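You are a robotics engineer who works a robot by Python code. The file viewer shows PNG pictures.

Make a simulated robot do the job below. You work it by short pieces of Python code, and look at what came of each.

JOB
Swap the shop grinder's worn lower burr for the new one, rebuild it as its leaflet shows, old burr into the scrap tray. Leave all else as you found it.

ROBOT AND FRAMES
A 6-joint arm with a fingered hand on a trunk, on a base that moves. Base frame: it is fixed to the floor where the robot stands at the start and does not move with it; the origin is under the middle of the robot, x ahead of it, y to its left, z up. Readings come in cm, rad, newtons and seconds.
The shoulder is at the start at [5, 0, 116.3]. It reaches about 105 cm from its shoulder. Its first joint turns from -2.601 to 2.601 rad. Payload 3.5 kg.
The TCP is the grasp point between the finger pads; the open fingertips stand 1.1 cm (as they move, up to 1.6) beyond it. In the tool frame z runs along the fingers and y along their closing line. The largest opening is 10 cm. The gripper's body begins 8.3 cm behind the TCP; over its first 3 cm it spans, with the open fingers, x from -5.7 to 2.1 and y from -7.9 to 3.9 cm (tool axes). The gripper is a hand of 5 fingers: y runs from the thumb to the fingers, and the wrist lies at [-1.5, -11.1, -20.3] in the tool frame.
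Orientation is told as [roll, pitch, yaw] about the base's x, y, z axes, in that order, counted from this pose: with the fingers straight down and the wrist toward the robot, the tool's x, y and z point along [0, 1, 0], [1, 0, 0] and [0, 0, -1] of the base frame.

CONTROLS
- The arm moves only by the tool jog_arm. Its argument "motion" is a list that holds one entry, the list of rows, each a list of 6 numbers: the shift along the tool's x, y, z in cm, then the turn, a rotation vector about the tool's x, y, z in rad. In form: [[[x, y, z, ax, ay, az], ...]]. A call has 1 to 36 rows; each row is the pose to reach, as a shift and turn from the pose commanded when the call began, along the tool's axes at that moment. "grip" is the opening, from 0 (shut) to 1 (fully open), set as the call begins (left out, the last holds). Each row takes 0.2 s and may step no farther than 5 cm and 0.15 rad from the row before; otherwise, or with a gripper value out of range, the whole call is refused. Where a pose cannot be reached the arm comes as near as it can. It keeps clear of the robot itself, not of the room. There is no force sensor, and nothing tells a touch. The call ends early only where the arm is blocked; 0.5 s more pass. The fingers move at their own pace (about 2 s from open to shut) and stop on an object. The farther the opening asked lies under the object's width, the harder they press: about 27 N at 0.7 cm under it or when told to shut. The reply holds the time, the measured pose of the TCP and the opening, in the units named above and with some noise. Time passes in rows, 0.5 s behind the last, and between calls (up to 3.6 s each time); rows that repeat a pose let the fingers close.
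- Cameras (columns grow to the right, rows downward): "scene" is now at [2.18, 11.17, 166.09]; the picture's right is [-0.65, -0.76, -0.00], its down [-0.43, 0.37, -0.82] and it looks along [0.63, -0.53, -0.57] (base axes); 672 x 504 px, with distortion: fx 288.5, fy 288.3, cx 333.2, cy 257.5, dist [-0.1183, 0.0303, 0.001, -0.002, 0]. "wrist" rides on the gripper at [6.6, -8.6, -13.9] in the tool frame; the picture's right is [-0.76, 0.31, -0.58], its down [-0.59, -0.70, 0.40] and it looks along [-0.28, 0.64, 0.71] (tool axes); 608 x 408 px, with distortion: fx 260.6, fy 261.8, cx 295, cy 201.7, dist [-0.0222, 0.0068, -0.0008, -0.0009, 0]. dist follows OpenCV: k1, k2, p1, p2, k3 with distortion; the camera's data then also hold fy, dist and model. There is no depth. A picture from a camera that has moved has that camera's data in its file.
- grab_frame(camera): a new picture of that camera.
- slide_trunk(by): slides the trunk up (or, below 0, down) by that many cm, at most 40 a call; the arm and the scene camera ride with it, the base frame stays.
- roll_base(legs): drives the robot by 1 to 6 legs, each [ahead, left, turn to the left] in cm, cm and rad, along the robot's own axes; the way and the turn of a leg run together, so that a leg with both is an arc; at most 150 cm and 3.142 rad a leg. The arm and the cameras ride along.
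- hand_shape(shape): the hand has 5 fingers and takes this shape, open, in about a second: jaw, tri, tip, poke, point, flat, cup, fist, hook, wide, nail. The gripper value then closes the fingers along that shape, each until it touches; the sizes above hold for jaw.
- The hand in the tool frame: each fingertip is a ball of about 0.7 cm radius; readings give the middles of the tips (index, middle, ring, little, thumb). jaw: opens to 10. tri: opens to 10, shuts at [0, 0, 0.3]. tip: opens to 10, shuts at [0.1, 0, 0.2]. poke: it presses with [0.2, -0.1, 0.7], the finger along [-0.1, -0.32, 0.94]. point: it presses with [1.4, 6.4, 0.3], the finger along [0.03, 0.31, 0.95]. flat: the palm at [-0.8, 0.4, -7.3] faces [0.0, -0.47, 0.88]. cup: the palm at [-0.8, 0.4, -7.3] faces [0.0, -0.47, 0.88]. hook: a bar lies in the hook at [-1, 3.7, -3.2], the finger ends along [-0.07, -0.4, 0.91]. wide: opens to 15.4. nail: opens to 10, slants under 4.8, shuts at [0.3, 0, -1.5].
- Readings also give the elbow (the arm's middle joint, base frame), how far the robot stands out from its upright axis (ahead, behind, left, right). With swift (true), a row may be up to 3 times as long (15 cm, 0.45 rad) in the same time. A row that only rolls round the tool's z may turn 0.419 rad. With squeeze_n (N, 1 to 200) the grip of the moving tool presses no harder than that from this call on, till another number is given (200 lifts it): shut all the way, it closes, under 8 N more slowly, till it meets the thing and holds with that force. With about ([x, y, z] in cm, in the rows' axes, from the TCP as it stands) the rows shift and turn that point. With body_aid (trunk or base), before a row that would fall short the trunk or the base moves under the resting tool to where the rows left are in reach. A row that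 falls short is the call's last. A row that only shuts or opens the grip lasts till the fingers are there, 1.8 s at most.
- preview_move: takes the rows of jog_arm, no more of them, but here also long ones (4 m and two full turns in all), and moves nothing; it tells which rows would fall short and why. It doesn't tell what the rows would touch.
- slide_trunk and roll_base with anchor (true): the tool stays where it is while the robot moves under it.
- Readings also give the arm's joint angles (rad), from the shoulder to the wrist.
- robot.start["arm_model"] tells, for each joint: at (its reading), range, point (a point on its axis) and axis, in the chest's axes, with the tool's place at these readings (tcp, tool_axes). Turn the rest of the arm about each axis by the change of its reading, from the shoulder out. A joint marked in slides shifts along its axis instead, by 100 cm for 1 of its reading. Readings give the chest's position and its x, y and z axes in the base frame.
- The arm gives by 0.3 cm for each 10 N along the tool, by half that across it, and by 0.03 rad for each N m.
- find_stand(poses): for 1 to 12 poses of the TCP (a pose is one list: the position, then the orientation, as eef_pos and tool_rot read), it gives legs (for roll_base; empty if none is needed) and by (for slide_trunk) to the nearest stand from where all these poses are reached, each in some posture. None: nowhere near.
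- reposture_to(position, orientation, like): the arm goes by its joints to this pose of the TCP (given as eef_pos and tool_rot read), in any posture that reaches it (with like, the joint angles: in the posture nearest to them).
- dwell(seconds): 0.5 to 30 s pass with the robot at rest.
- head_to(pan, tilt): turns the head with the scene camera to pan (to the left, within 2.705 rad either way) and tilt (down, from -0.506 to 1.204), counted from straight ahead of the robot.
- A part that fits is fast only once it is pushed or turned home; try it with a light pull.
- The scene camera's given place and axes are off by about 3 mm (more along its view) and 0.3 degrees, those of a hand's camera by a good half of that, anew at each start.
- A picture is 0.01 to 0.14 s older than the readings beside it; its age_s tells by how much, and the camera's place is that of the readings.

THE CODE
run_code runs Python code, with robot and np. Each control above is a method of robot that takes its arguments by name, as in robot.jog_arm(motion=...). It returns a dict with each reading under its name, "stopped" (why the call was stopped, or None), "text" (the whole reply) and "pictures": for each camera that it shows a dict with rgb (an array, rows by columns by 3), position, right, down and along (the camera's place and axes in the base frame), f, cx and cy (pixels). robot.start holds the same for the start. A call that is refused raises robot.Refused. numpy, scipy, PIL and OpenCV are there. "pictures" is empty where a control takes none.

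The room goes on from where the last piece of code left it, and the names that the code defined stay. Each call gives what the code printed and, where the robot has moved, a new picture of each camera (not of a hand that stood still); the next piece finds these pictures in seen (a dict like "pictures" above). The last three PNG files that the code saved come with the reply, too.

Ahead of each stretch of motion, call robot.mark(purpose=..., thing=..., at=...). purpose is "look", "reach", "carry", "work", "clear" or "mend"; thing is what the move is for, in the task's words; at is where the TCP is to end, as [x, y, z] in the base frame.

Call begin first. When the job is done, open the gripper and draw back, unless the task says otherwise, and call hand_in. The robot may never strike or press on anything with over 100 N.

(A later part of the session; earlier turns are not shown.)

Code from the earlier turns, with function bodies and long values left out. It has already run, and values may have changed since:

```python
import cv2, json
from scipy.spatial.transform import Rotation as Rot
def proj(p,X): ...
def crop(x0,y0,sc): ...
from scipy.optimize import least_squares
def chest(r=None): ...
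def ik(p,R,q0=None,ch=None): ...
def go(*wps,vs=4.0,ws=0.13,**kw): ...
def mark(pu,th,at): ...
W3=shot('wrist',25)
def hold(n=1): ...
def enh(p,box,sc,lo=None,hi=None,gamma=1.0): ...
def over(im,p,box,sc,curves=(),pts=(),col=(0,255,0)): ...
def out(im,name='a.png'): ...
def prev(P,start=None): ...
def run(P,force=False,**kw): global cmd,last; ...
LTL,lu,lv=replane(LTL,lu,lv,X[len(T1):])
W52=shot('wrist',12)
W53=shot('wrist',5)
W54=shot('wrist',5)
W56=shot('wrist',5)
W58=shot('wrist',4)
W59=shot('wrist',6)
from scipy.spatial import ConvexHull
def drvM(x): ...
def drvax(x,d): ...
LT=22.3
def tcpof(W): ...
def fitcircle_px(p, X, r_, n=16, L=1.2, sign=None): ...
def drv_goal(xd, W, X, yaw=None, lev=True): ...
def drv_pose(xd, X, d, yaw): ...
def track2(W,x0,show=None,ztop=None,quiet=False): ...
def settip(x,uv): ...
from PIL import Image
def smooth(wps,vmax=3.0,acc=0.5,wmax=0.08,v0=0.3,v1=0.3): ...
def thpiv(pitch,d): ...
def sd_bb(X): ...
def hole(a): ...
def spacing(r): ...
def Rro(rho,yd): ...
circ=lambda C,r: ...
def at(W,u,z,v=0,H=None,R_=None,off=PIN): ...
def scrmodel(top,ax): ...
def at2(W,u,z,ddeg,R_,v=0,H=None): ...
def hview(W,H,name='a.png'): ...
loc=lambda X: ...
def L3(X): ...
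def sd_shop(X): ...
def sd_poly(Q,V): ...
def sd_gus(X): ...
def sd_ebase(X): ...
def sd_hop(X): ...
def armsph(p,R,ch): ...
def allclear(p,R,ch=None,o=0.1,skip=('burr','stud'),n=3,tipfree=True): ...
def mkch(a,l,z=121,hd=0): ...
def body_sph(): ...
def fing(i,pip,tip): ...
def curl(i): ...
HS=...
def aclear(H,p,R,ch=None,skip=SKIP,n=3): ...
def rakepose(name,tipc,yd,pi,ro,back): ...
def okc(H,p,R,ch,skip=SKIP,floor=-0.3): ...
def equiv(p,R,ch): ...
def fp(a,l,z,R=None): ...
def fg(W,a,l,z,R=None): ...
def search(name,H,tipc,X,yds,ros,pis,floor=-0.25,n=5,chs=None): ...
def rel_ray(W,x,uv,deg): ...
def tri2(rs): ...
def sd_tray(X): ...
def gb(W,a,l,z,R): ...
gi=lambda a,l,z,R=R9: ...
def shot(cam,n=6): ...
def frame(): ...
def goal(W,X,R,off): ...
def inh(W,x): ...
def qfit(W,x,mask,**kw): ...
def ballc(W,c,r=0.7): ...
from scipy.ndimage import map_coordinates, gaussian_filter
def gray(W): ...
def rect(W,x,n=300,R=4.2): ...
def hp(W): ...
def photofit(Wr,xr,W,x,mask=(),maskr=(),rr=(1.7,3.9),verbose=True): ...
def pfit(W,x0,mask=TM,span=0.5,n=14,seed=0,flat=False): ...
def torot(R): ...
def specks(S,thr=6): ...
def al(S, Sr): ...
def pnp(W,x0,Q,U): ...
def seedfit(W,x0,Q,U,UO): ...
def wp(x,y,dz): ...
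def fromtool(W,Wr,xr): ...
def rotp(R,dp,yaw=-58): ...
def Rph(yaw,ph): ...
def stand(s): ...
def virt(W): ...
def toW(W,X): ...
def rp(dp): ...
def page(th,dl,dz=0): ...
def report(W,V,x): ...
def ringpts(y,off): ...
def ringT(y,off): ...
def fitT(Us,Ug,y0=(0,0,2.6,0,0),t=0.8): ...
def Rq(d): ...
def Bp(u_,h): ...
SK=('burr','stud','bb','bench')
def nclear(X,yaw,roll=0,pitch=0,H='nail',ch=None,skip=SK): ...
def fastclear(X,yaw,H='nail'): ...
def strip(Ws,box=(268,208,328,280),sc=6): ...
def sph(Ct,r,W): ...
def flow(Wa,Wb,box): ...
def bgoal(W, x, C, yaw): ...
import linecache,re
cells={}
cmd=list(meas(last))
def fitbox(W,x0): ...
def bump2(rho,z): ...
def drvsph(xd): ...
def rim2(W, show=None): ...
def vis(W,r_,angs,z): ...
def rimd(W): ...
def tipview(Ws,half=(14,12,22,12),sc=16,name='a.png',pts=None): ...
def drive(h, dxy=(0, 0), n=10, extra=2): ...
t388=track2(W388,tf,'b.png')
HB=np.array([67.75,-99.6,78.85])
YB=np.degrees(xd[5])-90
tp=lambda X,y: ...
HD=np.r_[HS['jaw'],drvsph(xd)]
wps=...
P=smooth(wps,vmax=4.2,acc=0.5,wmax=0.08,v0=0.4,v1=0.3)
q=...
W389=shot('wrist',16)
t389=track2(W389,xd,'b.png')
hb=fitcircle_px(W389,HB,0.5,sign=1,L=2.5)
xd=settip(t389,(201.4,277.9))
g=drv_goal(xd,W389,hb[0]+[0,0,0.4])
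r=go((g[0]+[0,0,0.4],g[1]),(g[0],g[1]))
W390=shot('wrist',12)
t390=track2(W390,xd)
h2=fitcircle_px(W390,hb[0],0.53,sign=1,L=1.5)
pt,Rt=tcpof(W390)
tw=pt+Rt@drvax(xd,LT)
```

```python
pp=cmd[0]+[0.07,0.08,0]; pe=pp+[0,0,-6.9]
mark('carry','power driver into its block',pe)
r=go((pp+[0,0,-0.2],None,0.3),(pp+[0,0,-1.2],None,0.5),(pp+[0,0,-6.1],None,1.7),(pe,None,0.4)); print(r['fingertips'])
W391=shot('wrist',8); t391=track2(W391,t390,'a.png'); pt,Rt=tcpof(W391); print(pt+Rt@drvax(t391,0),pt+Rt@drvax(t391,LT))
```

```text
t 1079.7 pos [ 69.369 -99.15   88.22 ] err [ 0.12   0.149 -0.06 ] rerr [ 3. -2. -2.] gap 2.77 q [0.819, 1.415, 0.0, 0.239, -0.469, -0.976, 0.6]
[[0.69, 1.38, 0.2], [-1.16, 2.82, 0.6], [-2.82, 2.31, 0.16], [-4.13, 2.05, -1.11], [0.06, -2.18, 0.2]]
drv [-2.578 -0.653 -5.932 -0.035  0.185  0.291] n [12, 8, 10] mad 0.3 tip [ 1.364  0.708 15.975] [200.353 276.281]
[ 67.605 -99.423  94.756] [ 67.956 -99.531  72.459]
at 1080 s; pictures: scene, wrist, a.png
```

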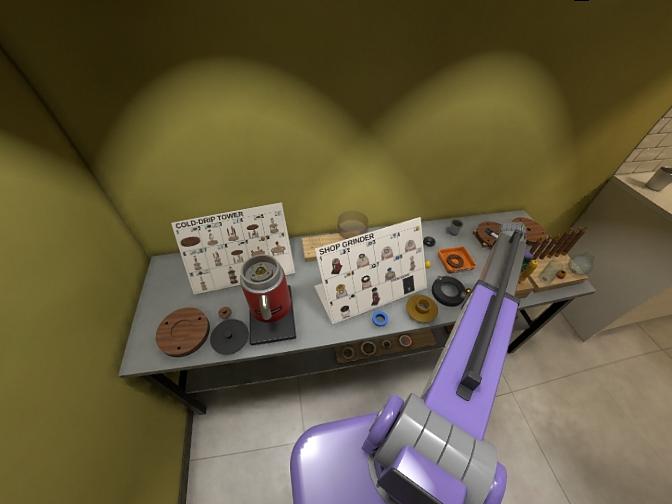

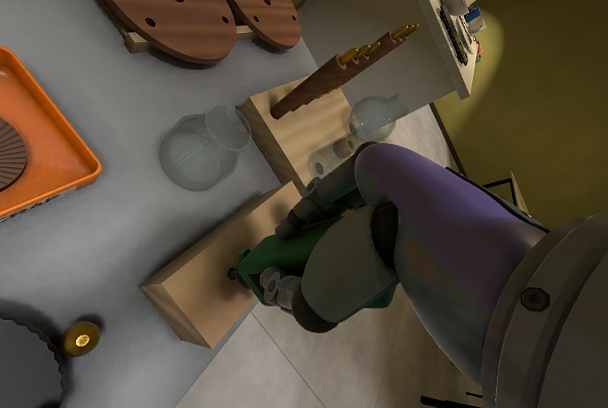

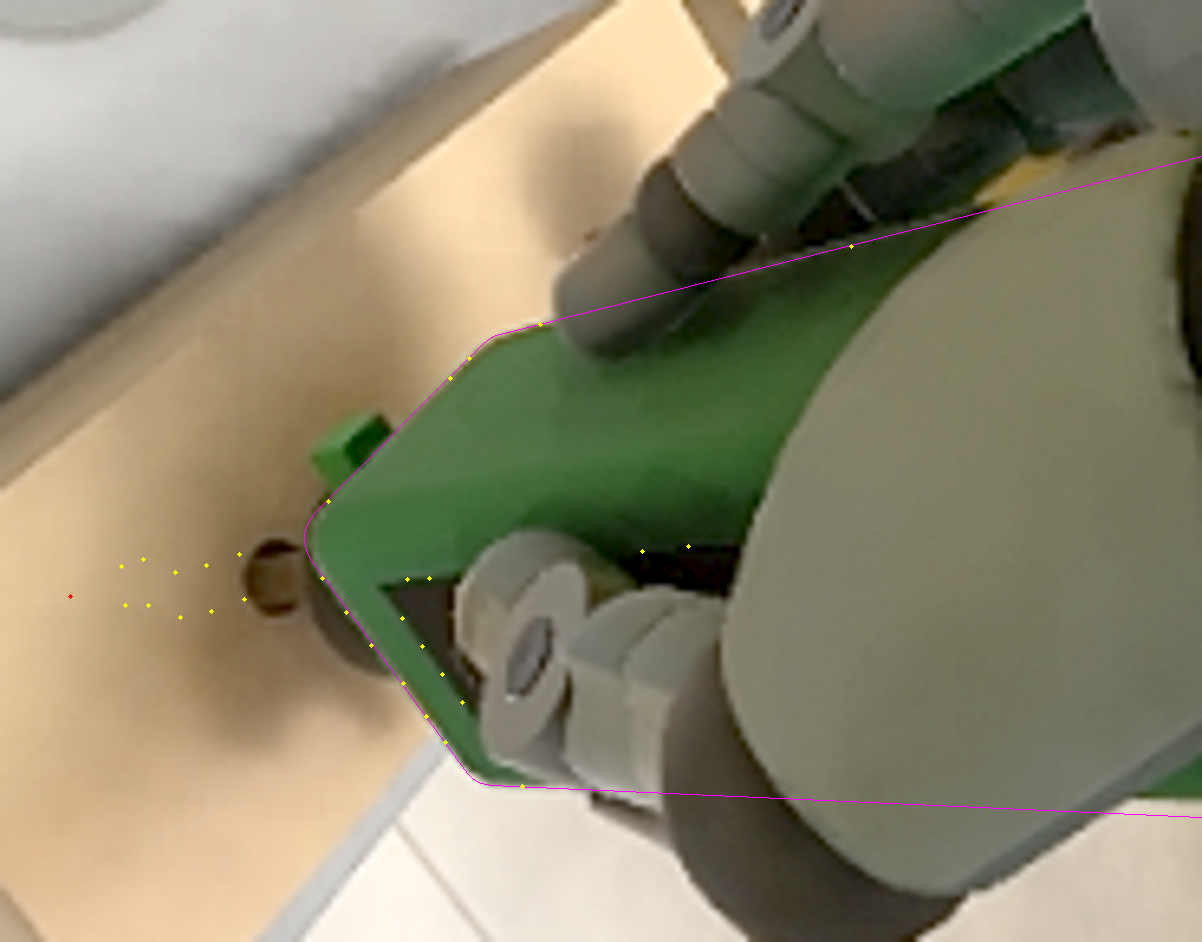

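```python
pp=cmd[0].copy(); RR=cmd[1].copy()
mark('clear','power driver',pp+[0,0,11])
r=run([(pp+[0,0,-0.1],RR)]*5,grip=0.68); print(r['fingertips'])
W392=frame()
r=go((pp+[0,0,4],None,1.7),(pp+[0,0,10],None,3.0)); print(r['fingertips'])
W393=shot('wrist',8); out(enh(W393,(100,130,400,380),4,gamma=0.7),'a.png')
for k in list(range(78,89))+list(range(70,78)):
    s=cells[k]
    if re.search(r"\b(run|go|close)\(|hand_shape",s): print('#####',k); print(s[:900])
```

```text
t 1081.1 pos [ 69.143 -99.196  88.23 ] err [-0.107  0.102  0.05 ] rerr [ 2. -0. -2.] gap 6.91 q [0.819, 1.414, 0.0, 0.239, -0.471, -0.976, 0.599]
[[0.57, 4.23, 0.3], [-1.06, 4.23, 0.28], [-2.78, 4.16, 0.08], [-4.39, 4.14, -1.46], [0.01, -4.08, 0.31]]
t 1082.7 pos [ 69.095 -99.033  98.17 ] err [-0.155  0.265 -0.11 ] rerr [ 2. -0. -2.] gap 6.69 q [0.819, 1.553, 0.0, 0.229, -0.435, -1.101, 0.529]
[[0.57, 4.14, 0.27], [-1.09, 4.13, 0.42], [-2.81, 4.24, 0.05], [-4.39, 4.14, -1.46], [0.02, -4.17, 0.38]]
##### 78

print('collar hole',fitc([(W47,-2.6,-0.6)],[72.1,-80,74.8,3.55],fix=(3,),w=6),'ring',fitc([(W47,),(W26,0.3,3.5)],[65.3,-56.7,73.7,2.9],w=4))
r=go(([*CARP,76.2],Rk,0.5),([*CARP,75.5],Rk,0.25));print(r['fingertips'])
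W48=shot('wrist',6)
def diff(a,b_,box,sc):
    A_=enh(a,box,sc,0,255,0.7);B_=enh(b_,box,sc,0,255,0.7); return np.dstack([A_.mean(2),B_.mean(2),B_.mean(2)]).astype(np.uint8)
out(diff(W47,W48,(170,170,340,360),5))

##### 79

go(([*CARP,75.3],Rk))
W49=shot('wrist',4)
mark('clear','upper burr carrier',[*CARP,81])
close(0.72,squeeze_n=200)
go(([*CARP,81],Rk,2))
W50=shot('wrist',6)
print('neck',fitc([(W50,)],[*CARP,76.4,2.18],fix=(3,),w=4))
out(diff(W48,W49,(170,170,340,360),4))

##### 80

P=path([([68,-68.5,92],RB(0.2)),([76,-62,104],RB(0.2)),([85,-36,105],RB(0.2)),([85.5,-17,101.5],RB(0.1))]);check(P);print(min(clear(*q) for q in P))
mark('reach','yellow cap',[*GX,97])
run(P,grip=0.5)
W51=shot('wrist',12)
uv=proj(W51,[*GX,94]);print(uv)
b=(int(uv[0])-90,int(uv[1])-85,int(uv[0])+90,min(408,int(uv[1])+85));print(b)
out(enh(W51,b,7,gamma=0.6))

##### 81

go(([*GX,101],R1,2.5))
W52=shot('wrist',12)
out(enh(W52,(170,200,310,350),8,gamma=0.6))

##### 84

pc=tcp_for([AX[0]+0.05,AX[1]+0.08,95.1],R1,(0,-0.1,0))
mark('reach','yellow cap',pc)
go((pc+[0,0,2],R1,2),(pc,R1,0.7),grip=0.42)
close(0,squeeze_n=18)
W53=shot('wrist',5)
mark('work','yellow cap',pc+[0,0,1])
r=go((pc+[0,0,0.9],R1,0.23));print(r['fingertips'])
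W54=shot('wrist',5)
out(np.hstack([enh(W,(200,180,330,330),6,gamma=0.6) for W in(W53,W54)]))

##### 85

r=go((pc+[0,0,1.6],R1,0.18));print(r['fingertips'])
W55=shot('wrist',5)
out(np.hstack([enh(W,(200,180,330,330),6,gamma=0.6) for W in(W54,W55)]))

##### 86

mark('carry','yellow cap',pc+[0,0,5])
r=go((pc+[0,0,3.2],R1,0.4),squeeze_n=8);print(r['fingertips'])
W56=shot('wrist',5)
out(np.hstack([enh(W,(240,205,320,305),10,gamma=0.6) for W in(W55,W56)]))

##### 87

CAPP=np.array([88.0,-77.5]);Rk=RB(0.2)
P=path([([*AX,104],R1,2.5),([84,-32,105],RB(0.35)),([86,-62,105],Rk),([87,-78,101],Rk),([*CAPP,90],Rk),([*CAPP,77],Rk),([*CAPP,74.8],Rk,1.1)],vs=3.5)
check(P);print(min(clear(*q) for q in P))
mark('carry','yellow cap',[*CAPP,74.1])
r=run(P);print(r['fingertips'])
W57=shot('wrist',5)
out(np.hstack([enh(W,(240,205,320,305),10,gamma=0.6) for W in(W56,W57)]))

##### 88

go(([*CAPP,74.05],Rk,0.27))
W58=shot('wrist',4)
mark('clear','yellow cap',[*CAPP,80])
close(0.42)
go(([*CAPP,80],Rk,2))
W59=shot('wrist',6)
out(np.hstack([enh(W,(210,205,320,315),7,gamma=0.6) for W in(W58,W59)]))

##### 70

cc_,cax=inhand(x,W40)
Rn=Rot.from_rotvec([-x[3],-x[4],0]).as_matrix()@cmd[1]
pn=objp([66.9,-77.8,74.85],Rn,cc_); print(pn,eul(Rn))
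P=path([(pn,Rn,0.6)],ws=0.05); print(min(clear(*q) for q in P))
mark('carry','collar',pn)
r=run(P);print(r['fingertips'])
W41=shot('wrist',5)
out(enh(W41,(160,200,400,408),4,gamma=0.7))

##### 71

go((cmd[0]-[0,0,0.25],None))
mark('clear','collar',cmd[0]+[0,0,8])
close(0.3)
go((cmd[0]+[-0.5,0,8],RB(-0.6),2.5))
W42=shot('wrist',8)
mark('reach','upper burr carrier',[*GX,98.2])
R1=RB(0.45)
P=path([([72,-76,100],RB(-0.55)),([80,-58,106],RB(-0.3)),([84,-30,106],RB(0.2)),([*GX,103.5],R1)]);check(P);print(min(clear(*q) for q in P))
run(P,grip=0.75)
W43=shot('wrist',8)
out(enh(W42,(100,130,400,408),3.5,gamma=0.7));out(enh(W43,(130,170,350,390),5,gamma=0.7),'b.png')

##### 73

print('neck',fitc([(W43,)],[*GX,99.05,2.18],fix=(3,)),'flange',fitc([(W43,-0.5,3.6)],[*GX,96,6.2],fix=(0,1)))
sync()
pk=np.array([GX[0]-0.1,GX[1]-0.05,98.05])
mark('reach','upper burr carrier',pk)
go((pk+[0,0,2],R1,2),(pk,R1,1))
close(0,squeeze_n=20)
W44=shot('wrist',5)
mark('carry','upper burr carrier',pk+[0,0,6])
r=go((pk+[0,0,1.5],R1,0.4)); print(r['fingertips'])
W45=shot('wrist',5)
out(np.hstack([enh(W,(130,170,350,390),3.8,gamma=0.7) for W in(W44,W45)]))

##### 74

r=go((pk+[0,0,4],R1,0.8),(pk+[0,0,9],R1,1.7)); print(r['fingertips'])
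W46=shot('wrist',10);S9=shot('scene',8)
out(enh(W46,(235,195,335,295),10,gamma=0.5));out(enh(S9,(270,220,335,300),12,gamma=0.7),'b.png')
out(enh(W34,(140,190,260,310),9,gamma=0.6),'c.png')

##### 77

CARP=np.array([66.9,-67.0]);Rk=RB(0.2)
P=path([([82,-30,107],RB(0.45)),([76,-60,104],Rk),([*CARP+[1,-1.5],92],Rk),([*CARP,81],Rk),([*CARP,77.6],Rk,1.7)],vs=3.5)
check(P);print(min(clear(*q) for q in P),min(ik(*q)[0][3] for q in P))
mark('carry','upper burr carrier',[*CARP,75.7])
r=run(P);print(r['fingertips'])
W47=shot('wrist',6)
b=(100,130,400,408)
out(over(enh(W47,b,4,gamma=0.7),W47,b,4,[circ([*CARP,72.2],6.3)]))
at 1083 s; pictures: scene, wrist, a.png
```

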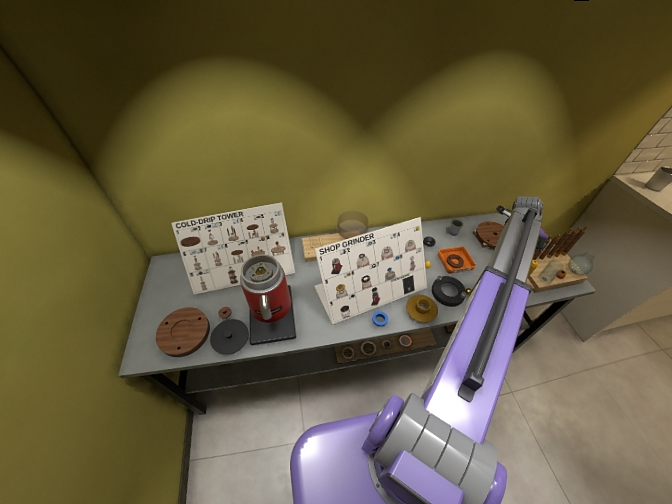

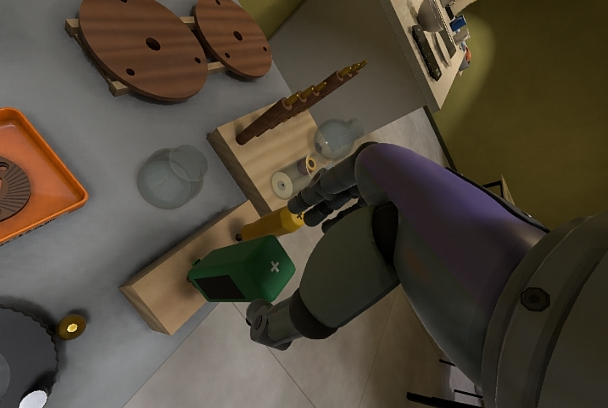

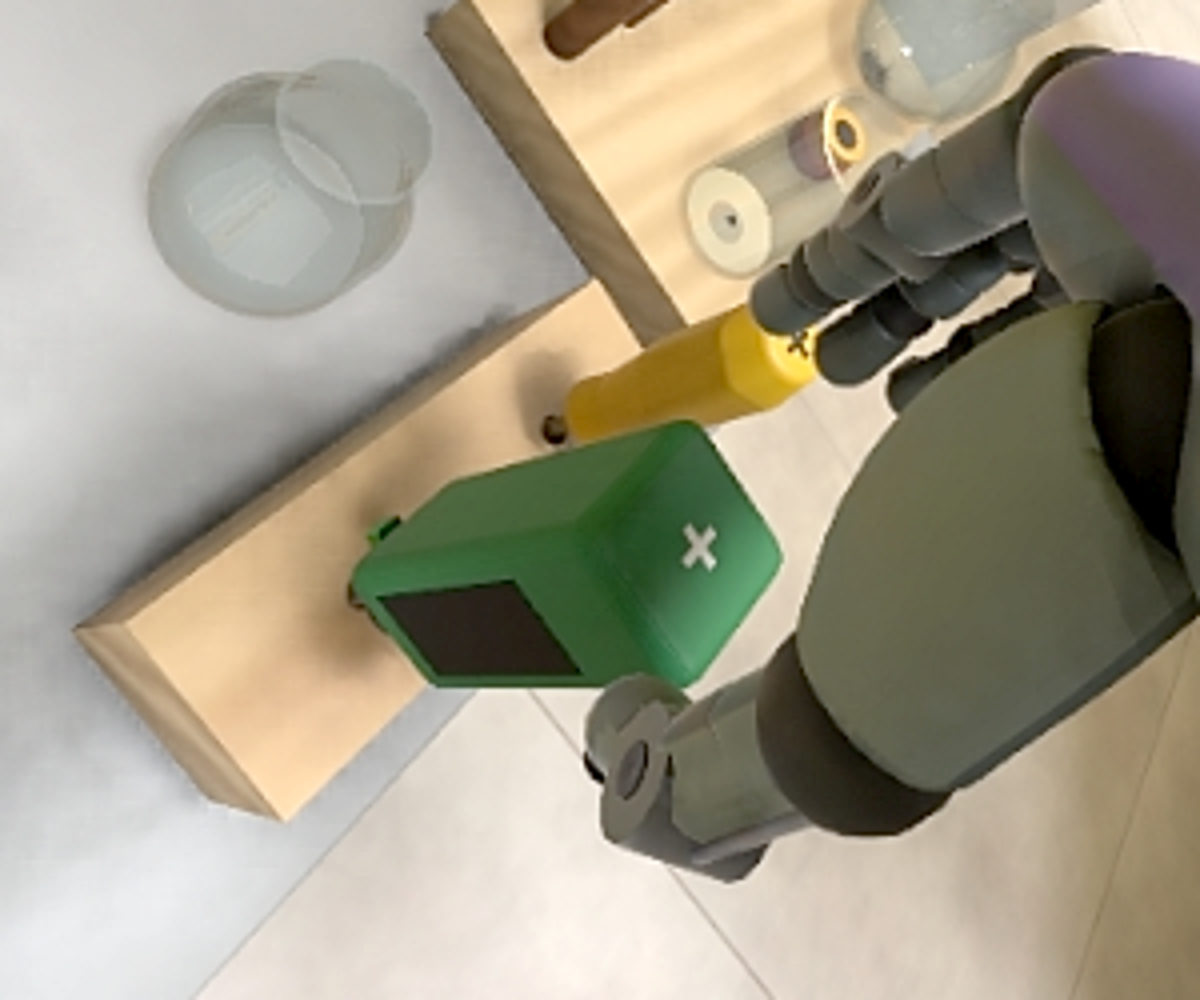

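```python
out(np.vstack([np.hstack([enh(W,(200,190,330,330),3.6,gamma=0.6) for W in Ws]) for Ws in ((W52,W53,W54),(W56,W58,W59))]),'a.png')
print(cells[82][:1200]); print(cells[83][:1200])
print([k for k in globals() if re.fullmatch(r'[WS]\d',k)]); print(cells[9][:600]); print(cells[10][:900])
```

```text
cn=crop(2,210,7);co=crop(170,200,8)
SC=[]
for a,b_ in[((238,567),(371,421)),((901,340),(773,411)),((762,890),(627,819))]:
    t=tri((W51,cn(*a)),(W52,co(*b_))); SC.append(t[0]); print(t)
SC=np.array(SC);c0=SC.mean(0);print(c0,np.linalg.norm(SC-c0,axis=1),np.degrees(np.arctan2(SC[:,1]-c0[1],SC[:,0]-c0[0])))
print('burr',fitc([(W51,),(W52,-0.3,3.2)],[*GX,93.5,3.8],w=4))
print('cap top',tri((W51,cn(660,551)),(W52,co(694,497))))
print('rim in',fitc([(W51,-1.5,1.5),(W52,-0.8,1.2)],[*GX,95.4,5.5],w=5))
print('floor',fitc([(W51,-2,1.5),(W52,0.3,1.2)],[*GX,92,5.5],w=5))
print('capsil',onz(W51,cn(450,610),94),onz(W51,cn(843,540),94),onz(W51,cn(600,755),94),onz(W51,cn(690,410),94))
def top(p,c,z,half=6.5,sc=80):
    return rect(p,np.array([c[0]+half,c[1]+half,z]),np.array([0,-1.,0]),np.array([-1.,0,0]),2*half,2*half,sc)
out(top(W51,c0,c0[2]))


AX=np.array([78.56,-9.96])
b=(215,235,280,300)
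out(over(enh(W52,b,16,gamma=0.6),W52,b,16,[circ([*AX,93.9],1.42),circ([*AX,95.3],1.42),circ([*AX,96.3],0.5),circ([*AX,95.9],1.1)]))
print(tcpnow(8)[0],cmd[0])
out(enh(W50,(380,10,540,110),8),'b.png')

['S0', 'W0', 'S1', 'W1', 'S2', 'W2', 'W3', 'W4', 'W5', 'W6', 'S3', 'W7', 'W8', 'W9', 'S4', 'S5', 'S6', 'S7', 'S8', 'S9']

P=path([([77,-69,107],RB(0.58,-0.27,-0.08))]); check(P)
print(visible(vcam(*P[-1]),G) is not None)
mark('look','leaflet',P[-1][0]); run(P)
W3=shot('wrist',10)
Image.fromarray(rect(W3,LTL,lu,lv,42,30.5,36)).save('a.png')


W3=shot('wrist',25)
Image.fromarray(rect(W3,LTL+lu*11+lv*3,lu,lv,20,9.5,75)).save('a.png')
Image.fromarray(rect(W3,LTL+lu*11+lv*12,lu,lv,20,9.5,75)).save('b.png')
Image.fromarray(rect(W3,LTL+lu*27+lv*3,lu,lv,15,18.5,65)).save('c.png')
at 1083 s; pictures: a.png
```

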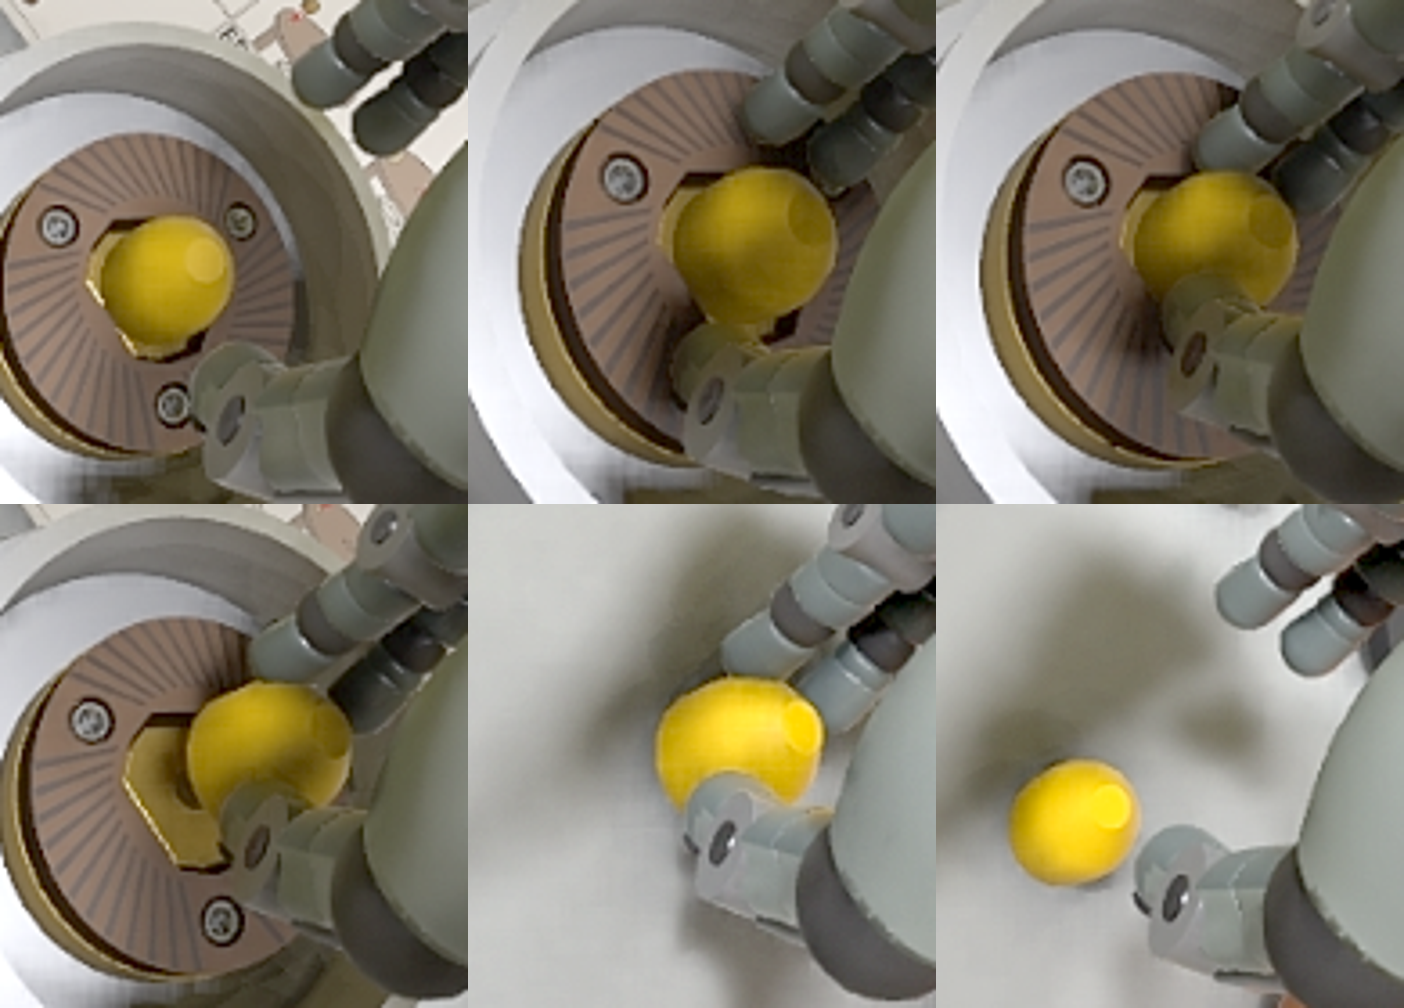

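```python
Image.fromarray(rect(W3,LTL,lu,lv,42,30.5,34)).save('a.png')
```

```text
Traceback (most recent call last):
  File "code664", line 1, in <module>
    Image.fromarray(rect(W3,LTL,lu,lv,42,30.5,34)).save('a.png')
                    ~~~~^^^^^^^^^^^^^^^^^^^^^^^^^
TypeError: rect() takes from 2 to 4 positional arguments but 7 were given
at 1083 s; pictures: none, as the robot has not moved
```

```python
def rect2(p,O,u_,v_,w,h,sc):
    xs,ys=np.meshgrid(np.arange(int(w*sc))/sc,np.arange(int(h*sc))/sc); X=O+xs[...,None]*u_+ys[...,None]*v_
    U=proj(p,X.reshape(-1,3)).reshape(*xs.shape,2).astype(np.float32)
    return np.clip(cv2.remap(p['rgb'].astype(np.float32),U[...,0],U[...,1],cv2.INTER_CUBIC),0,255).astype(np.uint8)
print(LTL,lu,lv)
out(rect2(W3,LTL,lu,lv,42,30.5,34),'a.png')
```

```text
[ 81.632 -28.219  98.422] [ 0.229 -0.973 -0.005] [-0.487 -0.112 -0.866]
at 1083 s; pictures: a.png
```

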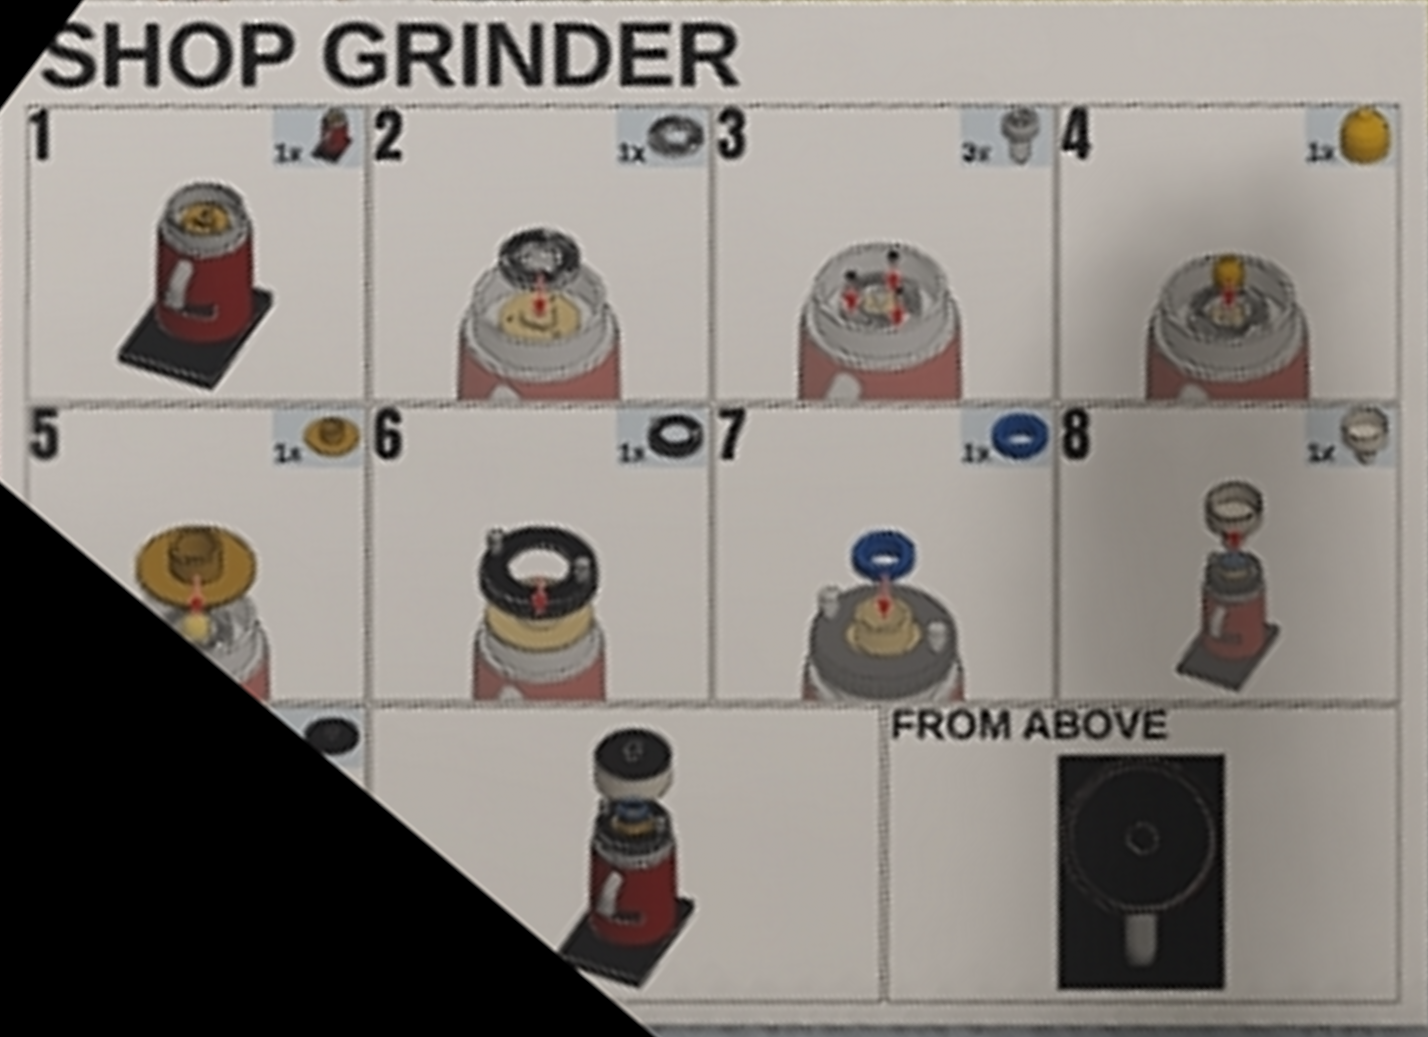

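```python
for yw in (-30,-20,-10,0,11):
    print(yw,aclear(HS['tri'],np.array([87.5,-77.7,73.7]),Rph(yw,0),chest(),skip=SK+('cap',),n=3),ik(np.array([87.5,-77.7,73.7]),Rph(yw,0))[1])
print(HS['tri'][HS['tri'][:,2]>-1].round(1))
S218=shot('scene',12)
u=proj(S218,(87.5,-77.7,73.5)).astype(int); b1=np.array((u[0]-60,u[1]-40,u[0]+60,u[1]+70))
out(over(enh(S218,b1,9,gamma=0.8),S218,b1,9,pts=[(87.5,-77.7,74.45),(66.9,-66.9,76.47),(72.7,-80.5,74.7),(65.3,-50,73.9)]),'a.png')
```

```text
-30 [(-1.0, 'shop', [7.0, -9.0, -15.0]), (1.9, 'gus', [7.0, -9.0, -15.0]), (2.5, 'ebase', [0.0, -6.0, 0.0])] []
-20 [(0.7, 'shop', [7.0, -9.0, -15.0]), (3.0, 'collar', [0.0, -6.0, 0.0]), (3.0, 'post1', [0.0, -6.0, -2.0])] []
-10 [(2.2, 'shop', [7.0, -9.0, -14.0]), (2.4, 'collar', [0.0, -6.0, 0.0]), (2.6, 'post1', [0.0, -6.0, -2.0])] []
0 [(2.0, 'collar', [0.0, -6.0, 0.0]), (2.6, 'post1', [0.0, -6.0, -2.0]), (3.6, 'shop', [7.0, -9.0, -14.0])] []
11 [(1.8, 'collar', [0.0, -6.0, 0.0]), (2.9, 'post1', [0.0, -6.0, -2.0]), (4.1, 'tray', [-4.0, 2.0, -5.0])] []
[[ 0.  -5.8  0.3  0.8]
 [ 0.  -5.8 -0.8  0.8]
 [ 0.6  5.6  0.   0.8]
 [-1.1  5.7  0.4  0.8]]
at 1083 s; pictures: a.png
```

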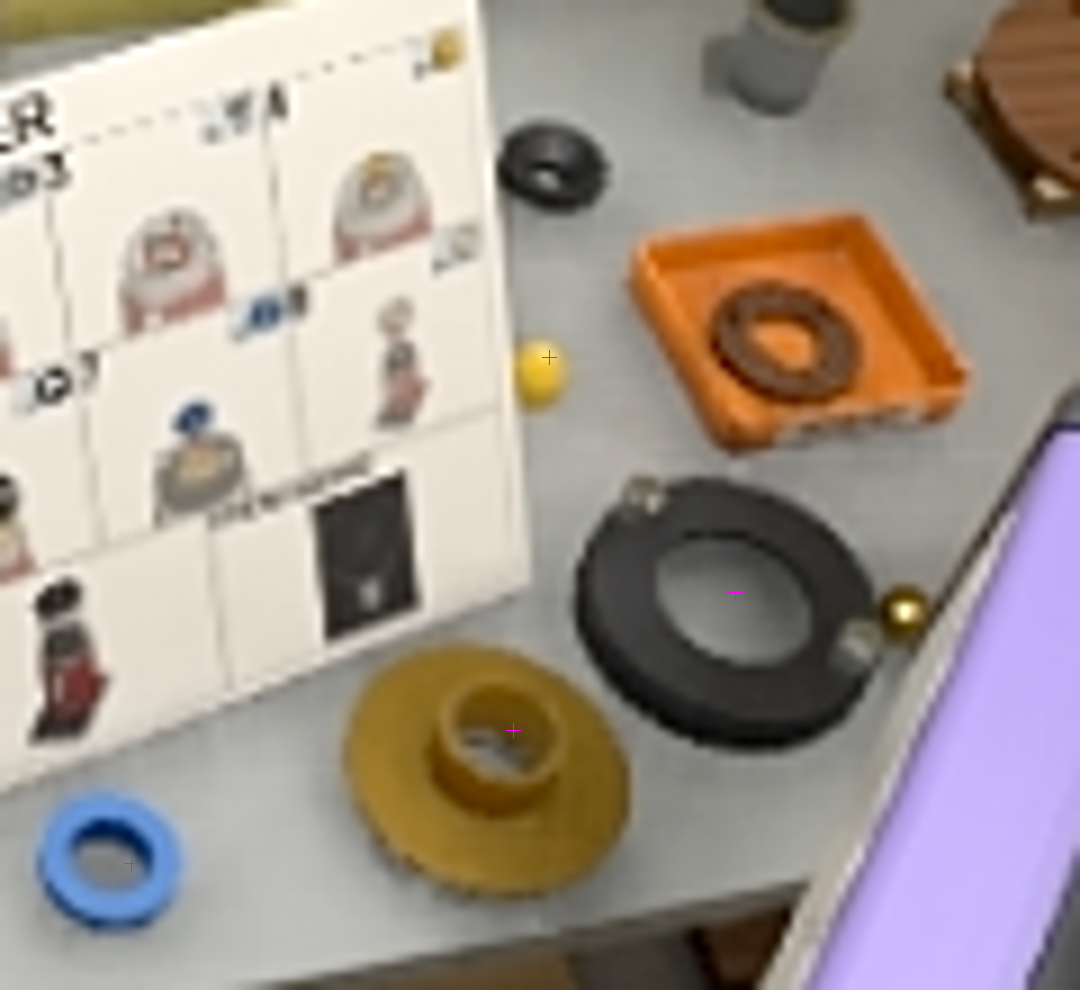

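```python
Rk=Rph(0,0); CP=np.array([87.4,-77.6])
P=smooth([((75,-91,98),Rph(-52,0)),((83.5,-82,91),Rph(-18,0)),((87,-78.2,83),Rk),((*CP,78.3),Rk)],vmax=4,acc=0.6,wmax=0.13,v0=0.6,v1=0.4)
print(len(P),min(aclear(HS['tri'],p,Rr,chest(),skip=SK+('cap',),n=1)[0] for p,Rr in P[2:]))
mark('reach','yellow cap',(*CP,73.7))
r=robot.hand_shape(shape='tri'); last=r
r=run(P,grip=0.42); print(r['fingertips'])
W394=shot('wrist',12)
u=proj(W394,(*CP,73.3)).astype(int); b1=np.array((u[0]-30,u[1]-30,u[0]+30,u[1]+30)); print(b1)
out(enh(W394,b1,16,gamma=0.8),'a.png')
```

```text
17 (2.6, 'post1', [0.0, -6.0, 0.0])
t 1087.4 pos [ 87.357 -77.489  78.31 ] err [-0.043  0.111  0.01 ] rerr [-1.  1.  1.] gap 3.92 q [0.637, 1.274, 0.0, 0.26, 0.511, -0.791, -0.894]
[[0.74, 2.72, 0.37], [-0.9, 2.68, 0.47], [-2.23, -1.66, -4.06], [-3.27, -1.65, -4.98], [0.0, -2.89, 0.3]]
[224 237 284 297]
at 1087 s; pictures: scene, wrist, a.png
```

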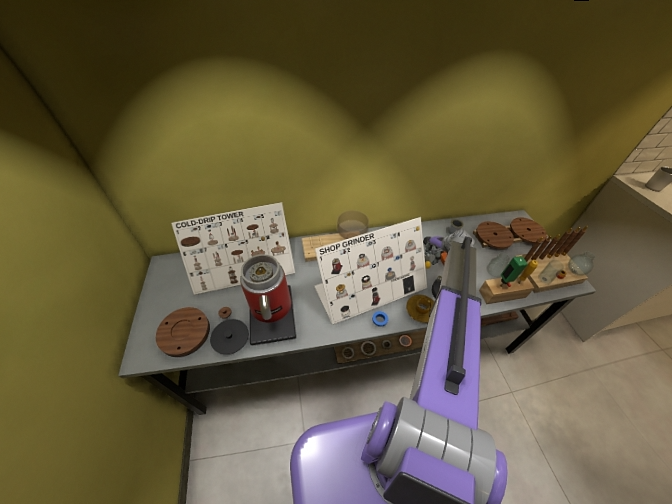

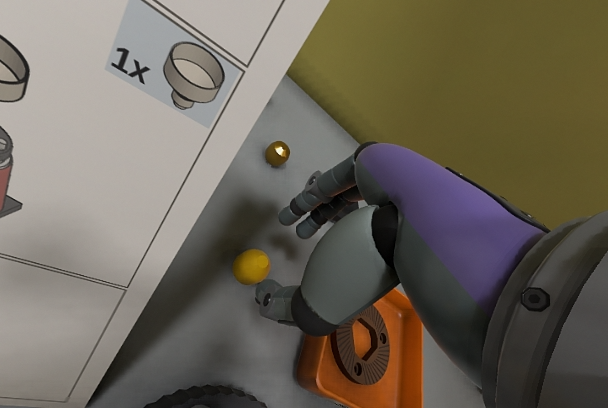

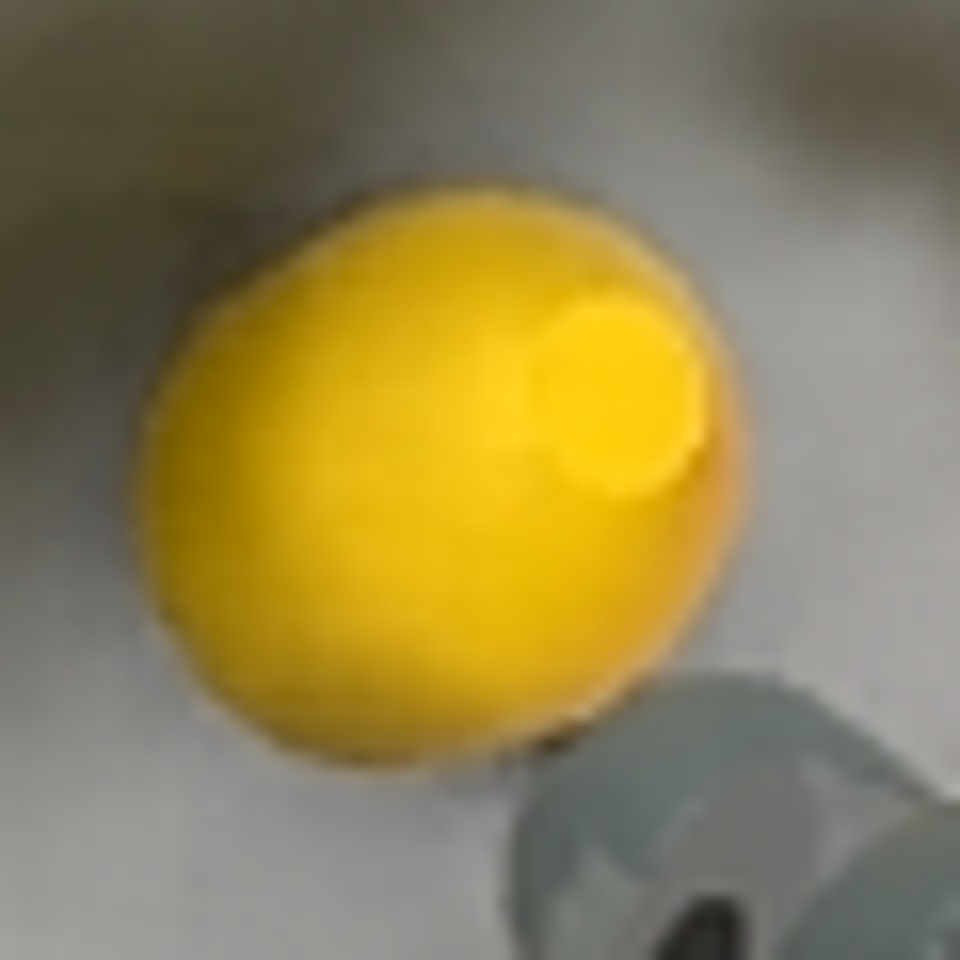

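```python
def yel(W): a=W['rgb'].astype(float); return (a[...,0]+a[...,1])/2-a[...,2]
def capsil(W,c0,angs,rmax=32):
    Y=yel(W); E=[]
    for a in np.radians(angs):
        d=np.array([np.cos(a),np.sin(a)]); s=np.arange(4,rmax,0.1); v=map_coordinates(Y,(c0+s[:,None]*d)[:,::-1].T,order=1)
        g=-np.gradient(np.convolve(v,np.ones(9)/9,'same')); g[:8]=0; g[-8:]=0; E.append(c0+s[np.argmax(g)]*d)
    return np.array(E)
def cappts(x,prof):
    M=Rot.from_rotvec([x[3],x[4],0]).as_matrix(); a=np.linspace(0,2*np.pi,60,endpoint=False)
    return np.concatenate([np.array(x[:3])+np.c_[r_*np.cos(a),r_*np.sin(a),0*a+h]@M.T for r_,h in prof])
def hulld(W,X,U):
    h=ConvexHull(proj(W,X)).equations; return (U@h[:,:2].T+h[:,2]).max(1)
E=capsil(W394,proj(W394,(*CP,73.2))+[-2,0],np.arange(0,360,8))
c=crop(b1[0],b1[1],16); Tp_=np.array([c(*p) for p in [(615,291),(705,390),(625,497),(530,390),(680,320),(685,465),(555,455),(555,320)]])
def f(y):
    x=[y[0],y[1],72.0,0,0]; prof=[(y[2],0),(y[2],y[3]),((y[2]+y[5])/2+y[6],(y[3]+y[4])/2+y[6]),(y[5],y[4])]
    return np.r_[hulld(W394,cappts(x,prof),E),hulld(W394,cappts(x,prof[-1:]),Tp_)*2,0.5*y[6]]
o_=least_squares(f,[87.5,-77.5,1.42,1.4,2.45,0.5,0.1],loss='soft_l1',f_scale=0.3); y=o_.x; print(y,np.std(o_.fun).round(2))
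CPROF=[(y[2],0),(y[2],y[3]),((y[2]+y[5])/2+y[6],(y[3]+y[4])/2+y[6]),(y[5],y[4])]
out(over(enh(W394,b1,16,gamma=0.8),W394,b1,16,[cappts([y[0],y[1],72,0,0],CPROF)],col=(0,0,255)),'a.png'); print(tcpof(W394)[0]-cmd[0])
```

```text
[ 87.548 -77.459   1.317   1.469   2.642   0.488   0.   ] 0.27
[0.008 0.142 0.105]
at 1087 s; pictures: a.png
```

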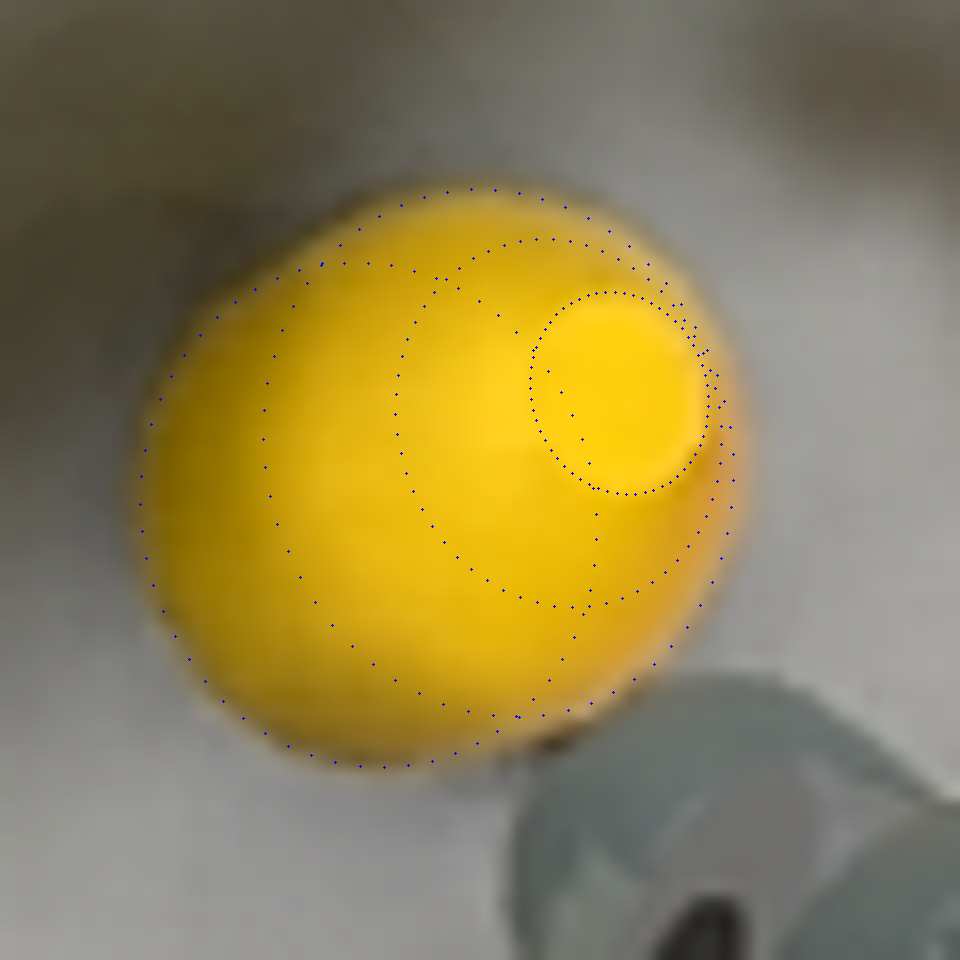

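```python
xc=np.array([y[0],y[1],72.0,0,0])
pg,Rg=goal(W394,xc[:3],Rph(0,0),[-0.05,-0.05,1.62]); print(pg)
r=run(smooth([(pg+[0,0,2],Rg),(pg,Rg)],vmax=1.3,acc=0.3,v0=0.4,v1=0.25))
W395=shot('wrist',3)
r=run(hold(8),grip=0,squeeze_n=8); print(r['fingertips'],r['finger_gap'])
W396=shot('wrist',8)
out(np.hstack([enh(W,(245,205,325,305),8,gamma=0.7) for W in (W395,W396)]),'a.png')
```

```text
[ 87.59  -77.551  73.515]
t 1089.2 pos [ 87.605 -77.478  73.55 ] err [0.014 0.072 0.035] rerr [-1.  5.  4.] gap 3.92 q [0.635, 1.215, 0.0, 0.276, 0.543, -0.738, -0.934]
t 1092.5 pos [ 87.657 -77.515  73.56 ] err [0.067 0.036 0.045] rerr [-1.  5.  4.] gap 1.9 q [0.635, 1.215, 0.0, 0.278, 0.541, -0.738, -0.934]
[[0.83, 1.5, 0.43], [-0.85, 1.52, 0.36], [-2.26, -2.03, -5.53], [-3.16, -1.69, -6.31], [-0.07, -2.02, 0.27]] 1.9
at 1093 s; pictures: scene, wrist, a.png
```

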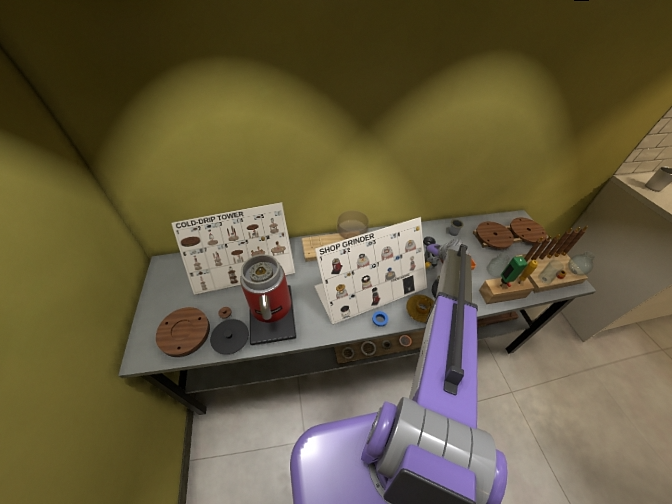

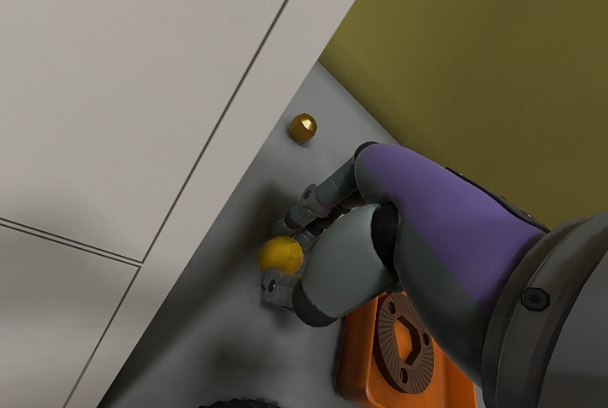

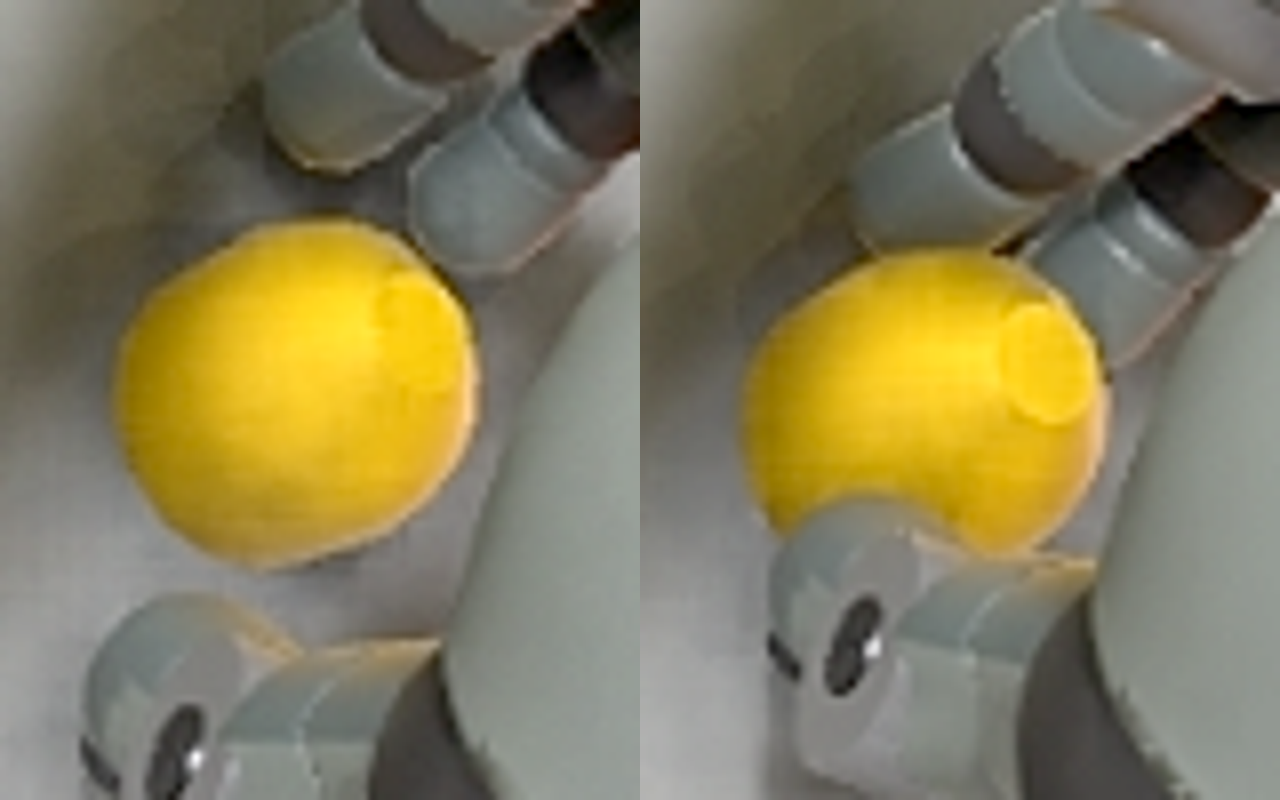

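```python
def capfit(W,x0,angs=np.r_[np.arange(160,400,8)],top=None):
    E=capsil(W,proj(W,np.array(x0[:3])+[0,0,1.2]),angs)
    pr=lambda x:np.r_[(x[3:5]-x0[3:5])*3]
    def f(x):
        o=[hulld(W,cappts(x,CPROF),E),pr(x)]
        if top is not None: o.append(2*(proj(W,cappts(x,CPROF[-1:]).mean(0))-top))
        return np.concatenate(o)
    o=least_squares(f,np.array(x0,float),loss='soft_l1',f_scale=0.3); x=o.x; pt,Rt=tcpof(W)
    print('cap',x[:3],np.degrees(x[3:]).round(1),'rms',np.std(o.fun).round(2),'in hand',(Rt.T@(x[:3]-pt)).round(2)); return x
x396=capfit(W396,xc,top=np.array(crop(245,205,8)(1046-640,364)))
P=smooth([((87.4,-77.8,80),Rk),((86.5,-77,97),Rk),((85,-66,104),Rk),((83,-38,104.5),Rk),((79.5,-20,102),Rk),((77.2,-13.5,99.8),Rk)],vmax=4.3,acc=0.5,wmax=0.1,v0=0.4,v1=0.35)
Hc=np.r_[HS['tri'][abs(HS['tri'][:,1])<5.2],[[0,-0.2,0.6,1.5],[0,-2.2,0.3,1],[0,1.6,0.4,1.6]]]
print(len(P),min(aclear(HS['tri'],p,Rr,chest(),skip=SK+('cap',),n=1)[0] for p,Rr in P[3:]),prev(P)[0])
mark('carry','yellow cap',(78.47,-9.94,95.8))
r=run(P); print(r['fingertips'])
W397=shot('wrist',16)
out(enh(W397,(140,160,330,320),6.5,gamma=0.7),'a.png')
```

```text
cap [ 87.269 -77.447  72.218] [-1.6 -2.2] rms 0.45 in hand [ 0.07 -0.41  1.47]
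29 (2.8, 'post1', [0.0, -6.0, 0.0]) True
t 1099.5 pos [ 77.228 -13.438  99.78 ] err [ 0.028  0.062 -0.02 ] rerr [-3.  1.  1.] gap 1.82 q [-0.431, 1.567, 0.0, 0.047, -0.319, -0.995, 0.546]
[[0.83, 1.5, 0.43], [-0.85, 1.52, 0.36], [-2.31, -1.95, -5.44], [-3.16, -1.69, -6.31], [0.07, -1.95, 0.37]]
at 1100 s; pictures: scene, wrist, a.png
```

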